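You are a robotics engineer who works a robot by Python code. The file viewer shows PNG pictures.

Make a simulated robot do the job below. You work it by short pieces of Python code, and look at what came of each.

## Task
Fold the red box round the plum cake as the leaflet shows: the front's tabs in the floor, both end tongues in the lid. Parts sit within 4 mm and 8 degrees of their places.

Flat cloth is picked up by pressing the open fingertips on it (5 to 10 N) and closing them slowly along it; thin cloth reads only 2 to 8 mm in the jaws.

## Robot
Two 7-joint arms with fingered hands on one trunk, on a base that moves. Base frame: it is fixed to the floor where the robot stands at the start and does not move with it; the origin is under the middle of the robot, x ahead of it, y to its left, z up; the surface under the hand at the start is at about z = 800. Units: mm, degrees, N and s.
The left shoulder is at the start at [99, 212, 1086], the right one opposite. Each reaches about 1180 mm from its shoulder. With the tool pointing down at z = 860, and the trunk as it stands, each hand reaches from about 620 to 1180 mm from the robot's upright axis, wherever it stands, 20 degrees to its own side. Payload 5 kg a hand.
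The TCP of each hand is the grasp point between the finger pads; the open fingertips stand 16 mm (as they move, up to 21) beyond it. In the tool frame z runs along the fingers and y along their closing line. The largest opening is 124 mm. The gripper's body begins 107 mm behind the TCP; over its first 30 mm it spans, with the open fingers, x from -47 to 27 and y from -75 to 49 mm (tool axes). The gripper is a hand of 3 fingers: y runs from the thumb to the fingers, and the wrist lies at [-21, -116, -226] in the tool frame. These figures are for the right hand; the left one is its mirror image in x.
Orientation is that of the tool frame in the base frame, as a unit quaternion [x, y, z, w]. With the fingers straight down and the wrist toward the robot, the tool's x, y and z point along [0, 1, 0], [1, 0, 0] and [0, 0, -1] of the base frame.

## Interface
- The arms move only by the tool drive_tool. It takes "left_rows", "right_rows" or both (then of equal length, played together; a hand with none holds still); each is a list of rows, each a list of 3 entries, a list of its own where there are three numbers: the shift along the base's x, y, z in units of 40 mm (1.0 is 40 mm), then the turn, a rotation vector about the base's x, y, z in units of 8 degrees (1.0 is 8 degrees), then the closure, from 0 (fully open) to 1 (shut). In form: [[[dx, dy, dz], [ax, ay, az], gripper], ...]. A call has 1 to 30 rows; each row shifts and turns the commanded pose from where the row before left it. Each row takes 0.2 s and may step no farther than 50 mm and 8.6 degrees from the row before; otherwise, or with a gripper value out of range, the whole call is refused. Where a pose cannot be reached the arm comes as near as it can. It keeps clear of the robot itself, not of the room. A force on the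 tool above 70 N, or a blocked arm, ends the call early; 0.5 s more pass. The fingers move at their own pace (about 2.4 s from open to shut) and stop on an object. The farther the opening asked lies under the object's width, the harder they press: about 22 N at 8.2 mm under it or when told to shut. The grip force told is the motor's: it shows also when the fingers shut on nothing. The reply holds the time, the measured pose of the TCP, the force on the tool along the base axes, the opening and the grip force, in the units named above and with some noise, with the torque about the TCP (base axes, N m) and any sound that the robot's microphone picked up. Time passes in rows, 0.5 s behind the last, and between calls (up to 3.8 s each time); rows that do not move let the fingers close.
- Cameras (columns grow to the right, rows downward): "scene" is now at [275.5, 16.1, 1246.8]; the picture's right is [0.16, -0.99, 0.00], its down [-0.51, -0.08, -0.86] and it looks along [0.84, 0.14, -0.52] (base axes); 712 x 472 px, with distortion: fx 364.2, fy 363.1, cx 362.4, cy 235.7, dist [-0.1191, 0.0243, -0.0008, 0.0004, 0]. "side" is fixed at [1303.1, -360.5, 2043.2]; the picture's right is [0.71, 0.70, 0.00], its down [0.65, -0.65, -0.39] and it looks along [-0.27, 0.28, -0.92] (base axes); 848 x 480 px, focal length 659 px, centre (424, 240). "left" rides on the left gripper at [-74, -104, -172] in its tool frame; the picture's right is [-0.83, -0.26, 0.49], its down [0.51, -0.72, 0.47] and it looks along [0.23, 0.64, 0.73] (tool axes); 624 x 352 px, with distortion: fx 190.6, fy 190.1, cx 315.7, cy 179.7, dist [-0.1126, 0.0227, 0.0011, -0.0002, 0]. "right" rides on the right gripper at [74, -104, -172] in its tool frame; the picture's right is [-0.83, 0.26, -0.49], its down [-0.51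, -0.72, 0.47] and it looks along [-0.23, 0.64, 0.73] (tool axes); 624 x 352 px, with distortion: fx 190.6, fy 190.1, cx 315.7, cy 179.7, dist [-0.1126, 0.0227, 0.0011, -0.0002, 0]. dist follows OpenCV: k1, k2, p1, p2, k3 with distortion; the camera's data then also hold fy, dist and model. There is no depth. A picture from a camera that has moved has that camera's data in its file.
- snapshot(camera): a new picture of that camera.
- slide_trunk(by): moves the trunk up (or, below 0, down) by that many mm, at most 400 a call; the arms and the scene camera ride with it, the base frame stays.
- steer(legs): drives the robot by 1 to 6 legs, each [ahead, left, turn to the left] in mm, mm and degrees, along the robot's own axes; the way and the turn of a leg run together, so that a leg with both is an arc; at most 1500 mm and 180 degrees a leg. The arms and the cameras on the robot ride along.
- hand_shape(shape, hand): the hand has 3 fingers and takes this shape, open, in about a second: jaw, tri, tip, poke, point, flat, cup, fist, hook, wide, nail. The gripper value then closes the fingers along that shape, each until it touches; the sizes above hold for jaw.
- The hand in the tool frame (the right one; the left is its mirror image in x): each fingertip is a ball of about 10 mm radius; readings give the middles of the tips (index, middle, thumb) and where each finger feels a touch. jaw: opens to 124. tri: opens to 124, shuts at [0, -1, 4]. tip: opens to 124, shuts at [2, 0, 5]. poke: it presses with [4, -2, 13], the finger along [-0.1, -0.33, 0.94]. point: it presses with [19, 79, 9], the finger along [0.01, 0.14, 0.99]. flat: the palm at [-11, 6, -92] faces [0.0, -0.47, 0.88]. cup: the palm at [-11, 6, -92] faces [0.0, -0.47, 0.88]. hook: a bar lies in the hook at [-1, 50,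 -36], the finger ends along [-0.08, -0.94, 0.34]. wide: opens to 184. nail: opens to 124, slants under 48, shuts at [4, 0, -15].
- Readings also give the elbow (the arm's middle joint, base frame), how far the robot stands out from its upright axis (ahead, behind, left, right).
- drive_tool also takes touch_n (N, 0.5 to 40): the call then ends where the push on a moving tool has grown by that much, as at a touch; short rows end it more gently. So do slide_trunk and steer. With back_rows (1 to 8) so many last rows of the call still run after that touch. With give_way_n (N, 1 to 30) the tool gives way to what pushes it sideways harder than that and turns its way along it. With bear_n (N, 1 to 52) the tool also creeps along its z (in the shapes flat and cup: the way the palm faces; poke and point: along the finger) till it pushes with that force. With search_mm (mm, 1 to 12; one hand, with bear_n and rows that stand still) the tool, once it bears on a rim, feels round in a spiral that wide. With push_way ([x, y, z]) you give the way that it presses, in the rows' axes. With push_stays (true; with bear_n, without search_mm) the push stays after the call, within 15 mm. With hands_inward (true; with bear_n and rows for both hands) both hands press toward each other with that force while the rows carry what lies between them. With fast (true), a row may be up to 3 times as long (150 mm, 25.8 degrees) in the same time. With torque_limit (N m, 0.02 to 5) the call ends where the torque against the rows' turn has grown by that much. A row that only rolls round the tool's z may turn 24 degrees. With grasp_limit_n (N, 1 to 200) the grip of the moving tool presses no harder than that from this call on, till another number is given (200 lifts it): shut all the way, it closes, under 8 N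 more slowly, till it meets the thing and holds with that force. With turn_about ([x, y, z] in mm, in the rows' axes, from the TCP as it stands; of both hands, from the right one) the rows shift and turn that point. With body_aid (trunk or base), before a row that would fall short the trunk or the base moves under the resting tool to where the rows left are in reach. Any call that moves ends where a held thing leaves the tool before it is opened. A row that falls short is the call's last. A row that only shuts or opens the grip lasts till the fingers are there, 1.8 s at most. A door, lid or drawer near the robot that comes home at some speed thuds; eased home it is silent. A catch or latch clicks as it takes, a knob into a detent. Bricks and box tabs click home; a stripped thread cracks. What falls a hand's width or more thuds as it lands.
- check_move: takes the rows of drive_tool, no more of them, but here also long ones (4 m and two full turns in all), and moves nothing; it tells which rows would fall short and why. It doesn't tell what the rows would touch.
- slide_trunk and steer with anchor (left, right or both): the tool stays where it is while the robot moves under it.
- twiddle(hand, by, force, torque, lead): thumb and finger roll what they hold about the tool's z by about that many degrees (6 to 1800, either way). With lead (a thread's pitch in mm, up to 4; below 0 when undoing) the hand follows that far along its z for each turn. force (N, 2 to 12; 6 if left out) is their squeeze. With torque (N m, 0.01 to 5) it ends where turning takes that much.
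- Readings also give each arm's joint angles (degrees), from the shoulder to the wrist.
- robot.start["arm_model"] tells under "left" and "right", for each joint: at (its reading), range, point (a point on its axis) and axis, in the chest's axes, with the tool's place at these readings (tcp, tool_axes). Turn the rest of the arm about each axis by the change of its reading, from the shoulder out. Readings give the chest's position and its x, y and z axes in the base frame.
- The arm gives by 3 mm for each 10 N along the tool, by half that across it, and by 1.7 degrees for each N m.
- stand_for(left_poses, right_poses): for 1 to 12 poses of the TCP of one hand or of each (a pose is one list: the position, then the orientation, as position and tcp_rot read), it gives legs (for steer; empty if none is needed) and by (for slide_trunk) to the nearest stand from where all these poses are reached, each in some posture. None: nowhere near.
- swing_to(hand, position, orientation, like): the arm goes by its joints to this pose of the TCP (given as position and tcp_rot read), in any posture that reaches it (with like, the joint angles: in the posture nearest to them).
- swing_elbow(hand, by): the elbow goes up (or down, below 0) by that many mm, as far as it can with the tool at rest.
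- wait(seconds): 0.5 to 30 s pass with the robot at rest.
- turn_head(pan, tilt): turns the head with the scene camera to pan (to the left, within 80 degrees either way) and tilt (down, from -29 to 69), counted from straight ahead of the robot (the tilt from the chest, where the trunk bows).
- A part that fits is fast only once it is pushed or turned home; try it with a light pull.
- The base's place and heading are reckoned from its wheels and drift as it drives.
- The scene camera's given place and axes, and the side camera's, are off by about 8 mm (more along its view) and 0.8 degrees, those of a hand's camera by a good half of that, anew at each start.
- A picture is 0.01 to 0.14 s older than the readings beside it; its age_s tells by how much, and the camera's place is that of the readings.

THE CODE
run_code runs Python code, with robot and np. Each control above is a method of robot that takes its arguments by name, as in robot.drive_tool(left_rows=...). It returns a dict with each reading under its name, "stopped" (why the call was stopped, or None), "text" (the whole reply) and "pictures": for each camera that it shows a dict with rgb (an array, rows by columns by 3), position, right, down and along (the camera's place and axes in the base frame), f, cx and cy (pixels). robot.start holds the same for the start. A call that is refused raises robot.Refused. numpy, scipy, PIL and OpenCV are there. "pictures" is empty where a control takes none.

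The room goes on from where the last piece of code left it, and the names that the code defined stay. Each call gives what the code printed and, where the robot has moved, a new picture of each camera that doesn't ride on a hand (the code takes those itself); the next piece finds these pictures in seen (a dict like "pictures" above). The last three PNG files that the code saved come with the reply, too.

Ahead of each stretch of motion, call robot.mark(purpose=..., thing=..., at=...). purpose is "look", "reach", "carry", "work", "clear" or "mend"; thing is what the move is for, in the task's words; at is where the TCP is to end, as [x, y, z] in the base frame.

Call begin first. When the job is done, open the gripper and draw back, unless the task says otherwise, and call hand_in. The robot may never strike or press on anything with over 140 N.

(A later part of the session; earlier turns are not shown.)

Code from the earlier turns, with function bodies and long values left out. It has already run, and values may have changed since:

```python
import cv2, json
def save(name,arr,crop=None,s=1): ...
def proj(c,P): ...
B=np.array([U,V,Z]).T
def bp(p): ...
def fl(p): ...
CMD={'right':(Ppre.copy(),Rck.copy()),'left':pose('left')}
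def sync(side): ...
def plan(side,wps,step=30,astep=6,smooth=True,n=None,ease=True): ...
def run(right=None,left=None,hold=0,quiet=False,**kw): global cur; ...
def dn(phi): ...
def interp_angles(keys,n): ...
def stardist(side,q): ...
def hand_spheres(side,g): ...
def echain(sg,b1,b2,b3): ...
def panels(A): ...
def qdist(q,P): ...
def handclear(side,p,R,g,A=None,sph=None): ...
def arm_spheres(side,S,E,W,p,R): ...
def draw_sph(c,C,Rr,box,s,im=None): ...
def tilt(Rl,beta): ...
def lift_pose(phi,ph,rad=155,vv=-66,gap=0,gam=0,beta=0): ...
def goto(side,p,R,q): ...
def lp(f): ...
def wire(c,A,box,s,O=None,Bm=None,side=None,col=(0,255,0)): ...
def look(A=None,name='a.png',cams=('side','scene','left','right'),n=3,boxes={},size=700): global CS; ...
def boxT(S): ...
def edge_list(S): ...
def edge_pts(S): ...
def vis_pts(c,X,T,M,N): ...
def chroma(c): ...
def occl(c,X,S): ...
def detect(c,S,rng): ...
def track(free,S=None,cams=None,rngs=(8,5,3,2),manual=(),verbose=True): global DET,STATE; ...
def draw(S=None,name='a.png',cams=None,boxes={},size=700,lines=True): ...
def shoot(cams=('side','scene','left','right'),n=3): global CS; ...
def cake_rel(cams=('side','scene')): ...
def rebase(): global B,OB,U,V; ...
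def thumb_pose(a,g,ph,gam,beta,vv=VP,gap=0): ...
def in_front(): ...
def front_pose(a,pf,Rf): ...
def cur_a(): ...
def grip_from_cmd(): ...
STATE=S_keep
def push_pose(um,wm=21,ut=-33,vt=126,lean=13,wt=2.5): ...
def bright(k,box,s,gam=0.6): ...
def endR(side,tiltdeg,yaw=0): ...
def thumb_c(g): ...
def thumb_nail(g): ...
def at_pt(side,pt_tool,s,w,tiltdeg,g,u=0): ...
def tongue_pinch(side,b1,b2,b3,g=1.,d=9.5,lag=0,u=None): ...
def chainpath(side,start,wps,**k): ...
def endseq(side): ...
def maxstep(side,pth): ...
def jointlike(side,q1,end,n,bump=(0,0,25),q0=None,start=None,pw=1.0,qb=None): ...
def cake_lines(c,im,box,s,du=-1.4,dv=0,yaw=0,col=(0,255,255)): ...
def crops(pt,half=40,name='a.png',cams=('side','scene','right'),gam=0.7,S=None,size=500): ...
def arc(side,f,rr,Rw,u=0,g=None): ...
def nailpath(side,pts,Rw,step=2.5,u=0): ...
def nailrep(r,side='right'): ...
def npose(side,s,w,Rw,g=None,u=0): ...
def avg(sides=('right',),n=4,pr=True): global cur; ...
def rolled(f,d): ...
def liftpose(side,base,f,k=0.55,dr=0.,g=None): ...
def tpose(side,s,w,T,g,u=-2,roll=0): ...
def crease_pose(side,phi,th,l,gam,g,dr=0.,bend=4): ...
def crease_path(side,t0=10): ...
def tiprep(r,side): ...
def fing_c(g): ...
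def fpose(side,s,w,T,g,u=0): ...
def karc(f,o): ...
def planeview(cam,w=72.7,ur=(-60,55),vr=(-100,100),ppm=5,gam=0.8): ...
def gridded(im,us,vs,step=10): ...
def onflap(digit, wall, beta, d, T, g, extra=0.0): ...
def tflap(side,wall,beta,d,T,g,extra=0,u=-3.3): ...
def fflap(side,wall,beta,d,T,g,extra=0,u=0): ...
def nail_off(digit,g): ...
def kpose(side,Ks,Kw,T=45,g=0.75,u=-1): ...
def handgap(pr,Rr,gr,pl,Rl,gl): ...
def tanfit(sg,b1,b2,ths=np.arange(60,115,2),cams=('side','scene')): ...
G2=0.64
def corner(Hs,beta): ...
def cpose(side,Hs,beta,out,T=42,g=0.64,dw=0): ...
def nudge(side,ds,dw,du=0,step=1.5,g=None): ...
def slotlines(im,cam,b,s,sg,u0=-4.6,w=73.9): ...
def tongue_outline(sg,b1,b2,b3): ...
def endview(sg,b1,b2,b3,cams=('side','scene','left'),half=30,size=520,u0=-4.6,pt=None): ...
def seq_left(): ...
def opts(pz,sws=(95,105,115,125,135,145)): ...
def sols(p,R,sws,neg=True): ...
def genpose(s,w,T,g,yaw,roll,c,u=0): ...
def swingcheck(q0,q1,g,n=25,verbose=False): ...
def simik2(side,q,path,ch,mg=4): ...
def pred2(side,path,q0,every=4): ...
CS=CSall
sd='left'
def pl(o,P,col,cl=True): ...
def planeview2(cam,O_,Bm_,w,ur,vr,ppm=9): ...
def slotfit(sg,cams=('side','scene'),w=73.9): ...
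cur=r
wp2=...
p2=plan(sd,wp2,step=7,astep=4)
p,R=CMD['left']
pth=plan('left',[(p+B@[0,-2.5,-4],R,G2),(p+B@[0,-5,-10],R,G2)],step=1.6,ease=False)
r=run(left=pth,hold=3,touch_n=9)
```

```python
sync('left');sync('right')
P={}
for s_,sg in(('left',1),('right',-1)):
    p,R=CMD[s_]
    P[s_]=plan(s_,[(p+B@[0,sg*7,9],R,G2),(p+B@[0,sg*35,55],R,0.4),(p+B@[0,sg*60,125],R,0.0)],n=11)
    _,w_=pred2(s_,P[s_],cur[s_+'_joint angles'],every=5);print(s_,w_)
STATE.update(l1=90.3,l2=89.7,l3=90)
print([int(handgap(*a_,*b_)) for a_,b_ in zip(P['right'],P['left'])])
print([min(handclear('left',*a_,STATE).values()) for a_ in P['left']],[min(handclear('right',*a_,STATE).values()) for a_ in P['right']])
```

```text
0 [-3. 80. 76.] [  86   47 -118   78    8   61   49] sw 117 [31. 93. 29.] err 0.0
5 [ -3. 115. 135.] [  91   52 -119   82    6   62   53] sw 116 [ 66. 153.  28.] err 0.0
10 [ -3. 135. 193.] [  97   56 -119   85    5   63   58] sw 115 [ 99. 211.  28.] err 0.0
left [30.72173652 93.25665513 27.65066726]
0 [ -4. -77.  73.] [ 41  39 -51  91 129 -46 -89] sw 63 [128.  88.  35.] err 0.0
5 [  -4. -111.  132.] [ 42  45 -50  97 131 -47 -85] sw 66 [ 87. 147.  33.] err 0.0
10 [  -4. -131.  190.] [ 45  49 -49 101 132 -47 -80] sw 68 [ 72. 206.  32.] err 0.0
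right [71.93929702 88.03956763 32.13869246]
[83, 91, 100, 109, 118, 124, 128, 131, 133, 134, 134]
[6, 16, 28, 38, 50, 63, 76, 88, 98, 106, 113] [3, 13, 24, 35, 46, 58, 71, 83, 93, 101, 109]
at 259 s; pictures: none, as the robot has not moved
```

```python
robot.mark(purpose='clear',thing='red box',at=fl(P['left'][-1][0]))
r=run(left=P['left'],right=P['right'],hold=2);print(r.get('heard'))
shoot(n=6)
track(['du','dv','yaw'],rngs=(5,3,2))
draw(boxes={'left':(260,210,420,352),'right':(200,210,360,352)},lines=False,name='a.png')
draw(boxes={'left':(260,210,420,352),'right':(200,210,360,352)},name='b.png')
ims=[]
for k in('side','scene'):
    im,us,vs=planeview(CS[k],w=75,ppm=4);ims.append(gridded(im,us,vs))
save('c.png',np.hstack(ims))
```

```text
t 262.8 stopped: None {'left_mean force': [0.14, -0.07, 0.18], 'right_mean force': [0.05, 0.02, 0.37]}
  right [  -4.2 -130.8  189.1] z [-0.    0.67 -0.74] y [0.01 0.74 0.67] F [-0.2  0.8  0.2] open 119.9 0.1
    q [ 44  49 -48 102 131 -47 -79] sw 68 clear [ 73. 205.] tips [[9.2, 71.2, 3.8], [-17.0, 71.0, 3.9], [0.0, -73.0, 2.0]]
  left [ -2.1 132.1 190.7] z [ 0.01 -0.66 -0.75] y [ 0.   -0.75  0.66] F [-0.6 -0.7  0.4] open 116.7 0.0
    q [  97   56 -120   86    5   62   58] sw 115 clear [ 99. 210.] tips [[-9.4, 71.0, 3.9], [16.9, 72.1, 4.4], [-0.1, -71.9, 1.8]]
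    err right [ 0.2  0.5 -1.4] [-0.5  0.2  0.1]
    err left [ 0.5 -2.5 -2.8] [ 0.5 -0.   0.2]
None
{'side': 120, 'scene': 120, 'left': 148, 'right': 144} med 0.98 du 0.8±0.1, dv 0.3±0.2, yaw -0.7±0.1
at 267 s; pictures: scene, side, a.png, b.png, c.png
```

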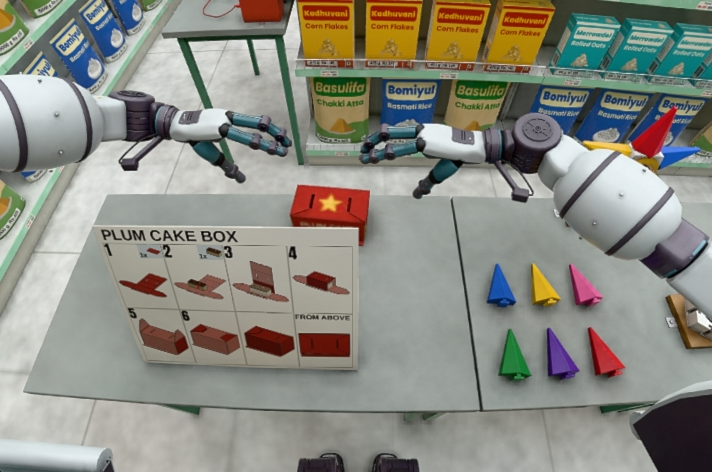

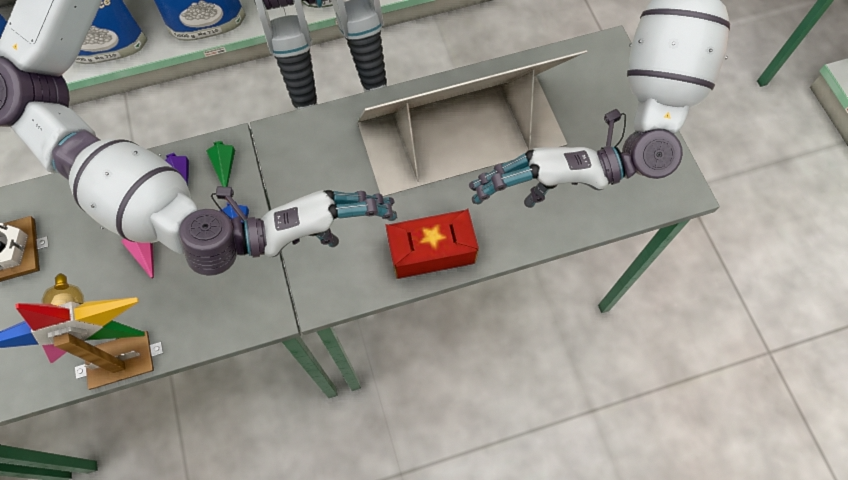

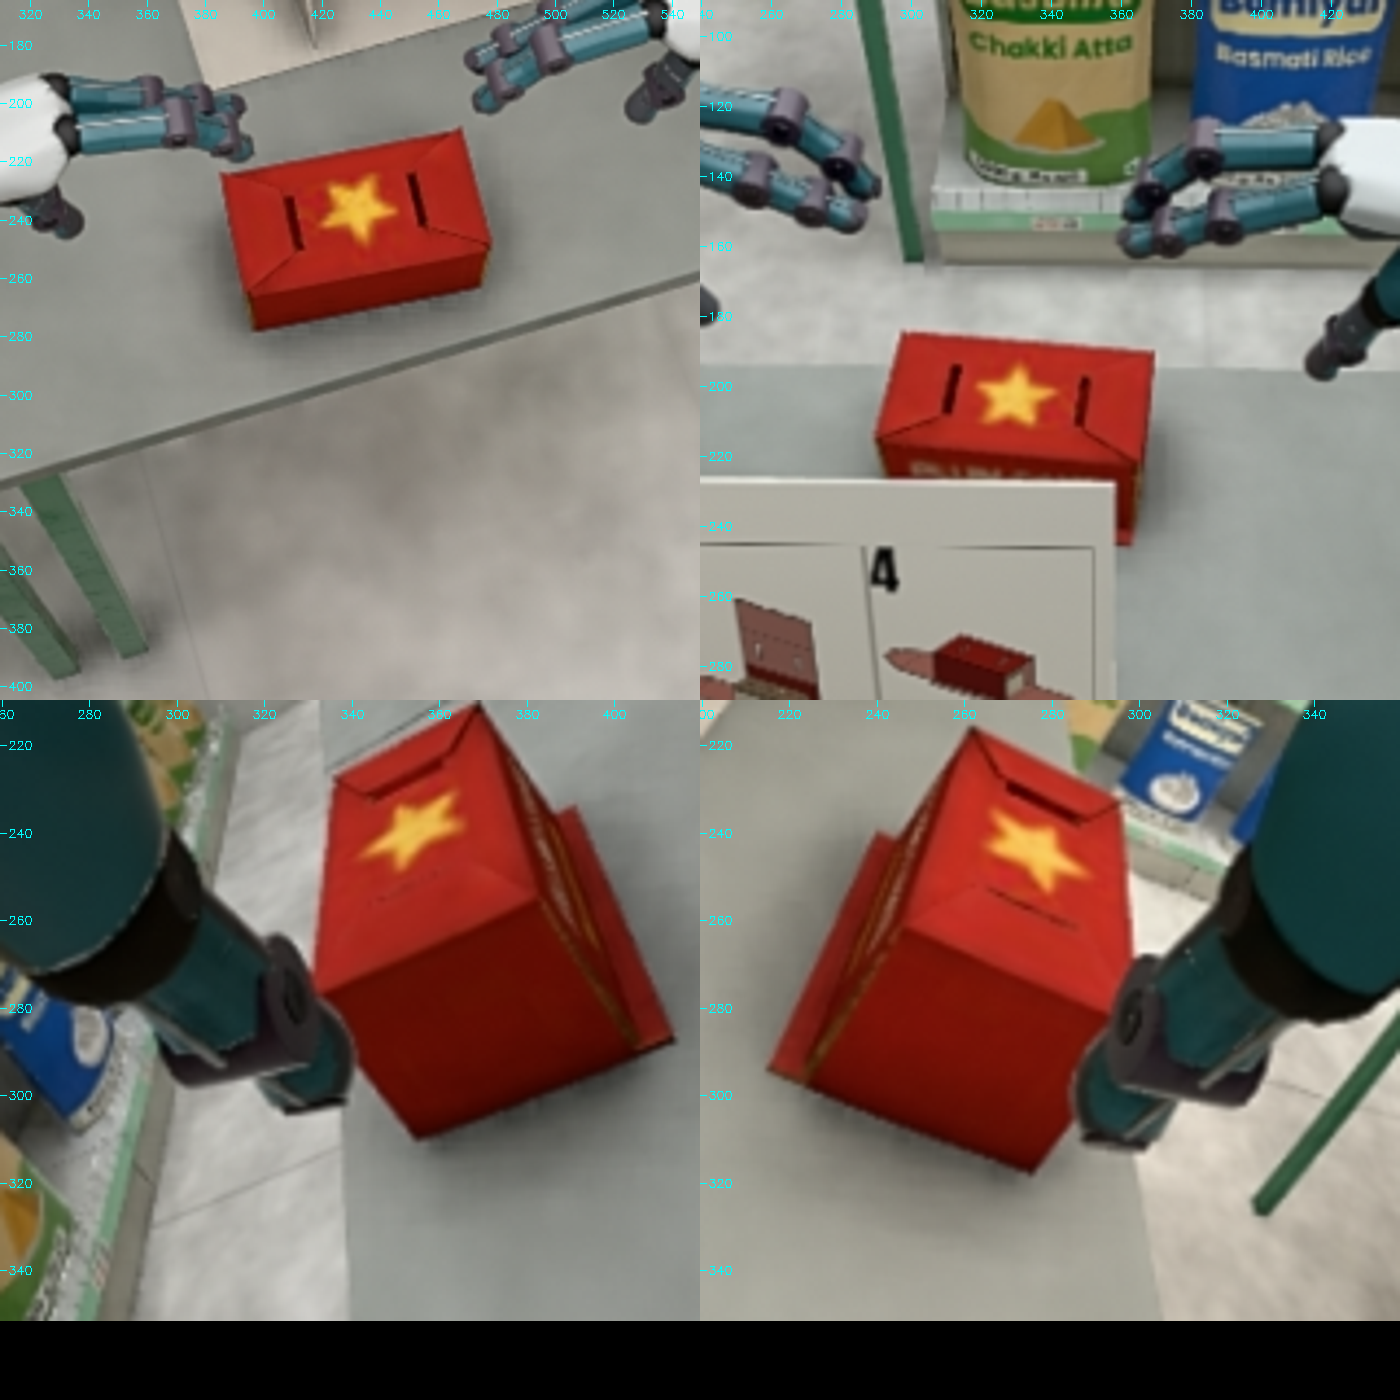

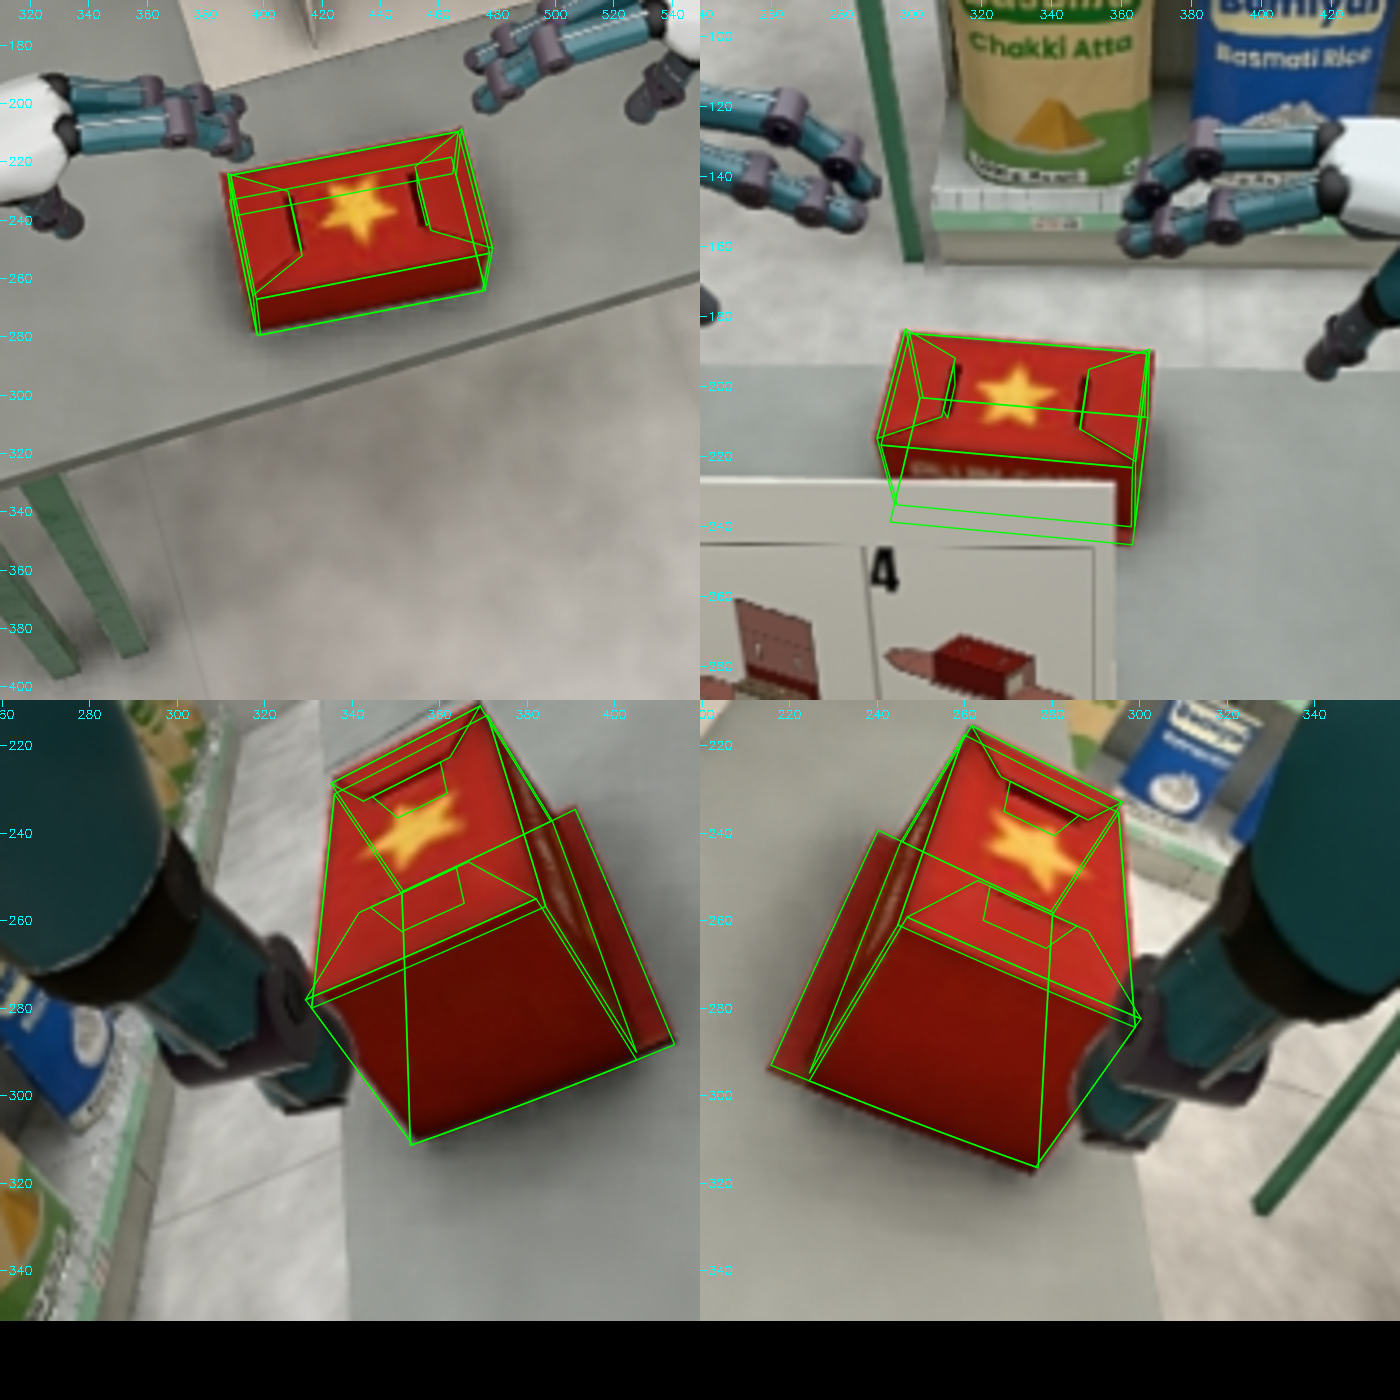

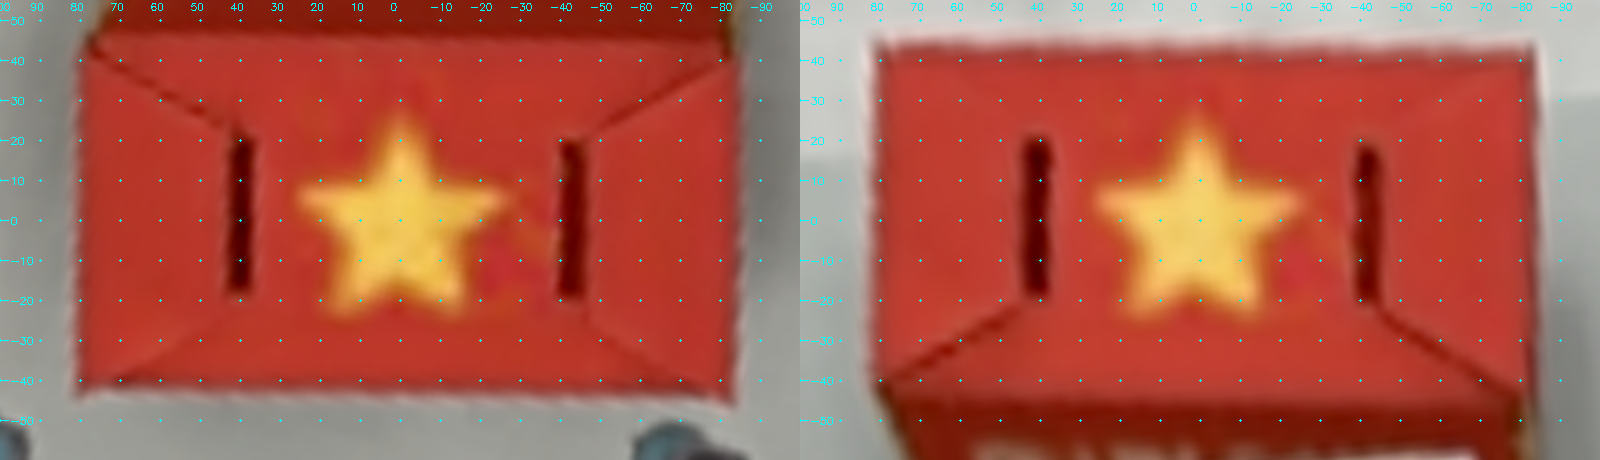

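```python
old={k:CS[k] for k in CS}
r=robot.wait(seconds=5);cur=r;print(r.get('heard'))
shoot(n=8)
for k in('side','scene'):
    x=proj(CS[k],bp([0,0,50])).astype(int);a_=CS[k]['rgb'][x[1]-35:x[1]+35,x[0]-55:x[0]+55].astype(float);b_=old[k]['rgb'][x[1]-35:x[1]+35,x[0]-55:x[0]+55].astype(float)
    print(k,'change mean %.1f max %.0f'%(np.abs(a_-b_).mean(),np.abs(a_-b_).max()))
ims=[]
for k,sg in(('left',1),('right',-1)):
    c_=CS[k];x=proj(c_,bp([-35,sg*35,35]));b_=np.array([int(x[0]-40),int(x[1]-45)]);s=9
    M=np.array([[s,0,(0.5-b_[0])*s-0.5],[0,s,(0.5-b_[1])*s-0.5]]);ims.append(cv2.warpAffine((255*np.clip(c_['rgb']/210.,0,1)**0.6).astype(np.uint8),M,(720,810),flags=cv2.INTER_CUBIC))
save('a.png',np.hstack(ims))
for k in('side','scene'):
    im,us,vs=planeview(CS[k],w=77.5,ppm=4,gam=1);f=im[...,0].astype(float)-im[...,1];pr=f[abs(us)<25].mean(0);red=vs[(pr>0.5*np.median(pr[abs(vs)<70]))]
    print(k,'top length %.1f'%(red.max()-red.min()),red.min().round(1),red.max().round(1))
```

```text
None
side change mean 0.5 max 9
scene change mean 1.2 max 12
side top length 164.2 -84.2 80.0
scene top length 164.2 -83.5 80.8
at 280 s; pictures: scene, side, a.png
```

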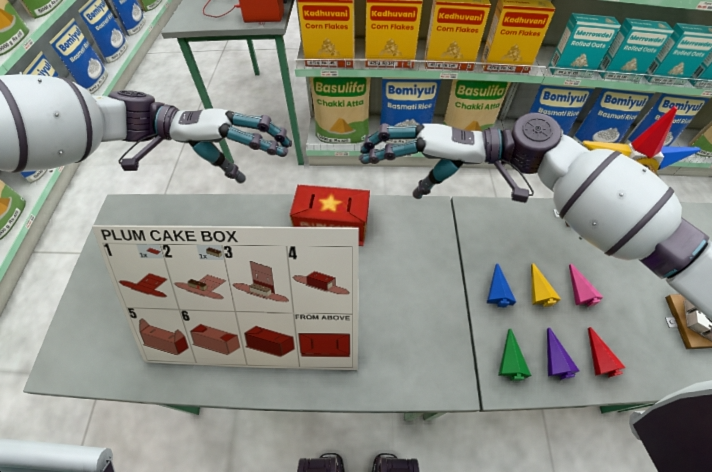

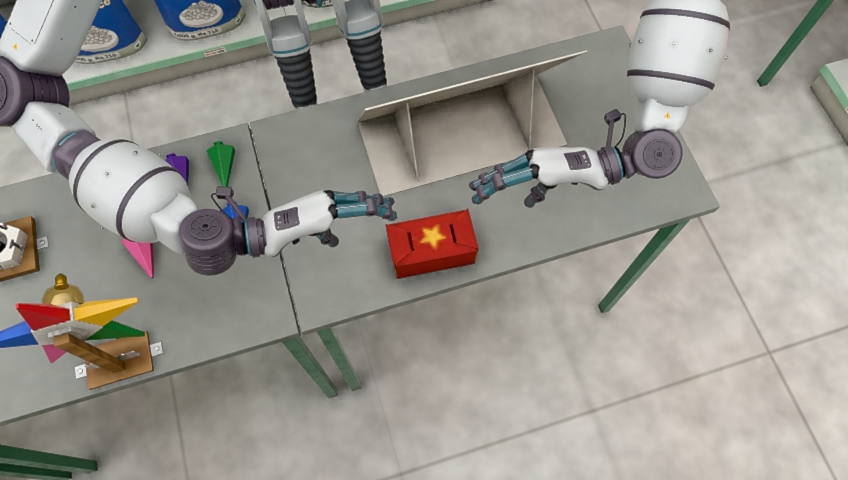

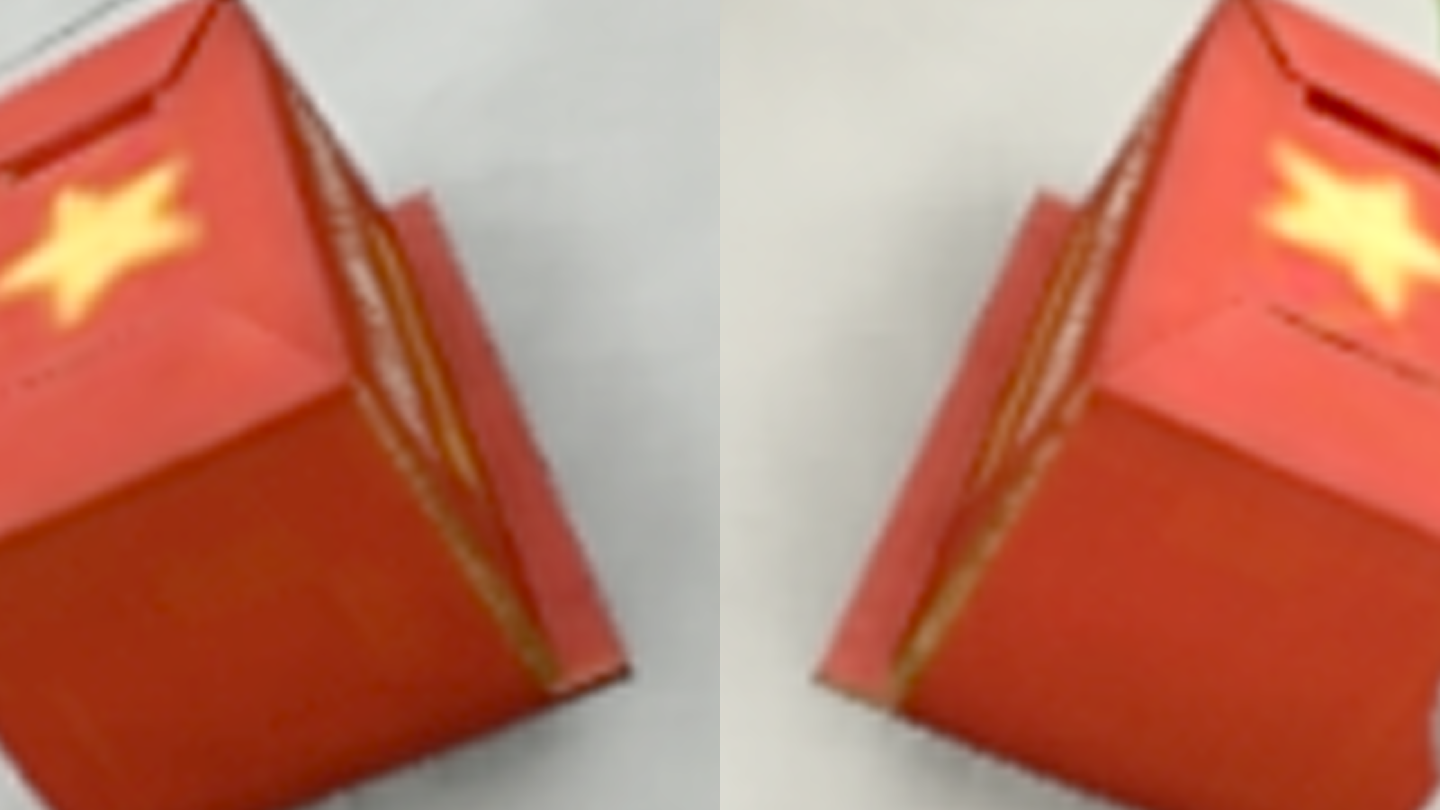

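Request:
hand_in()

```text
Handed in.
```

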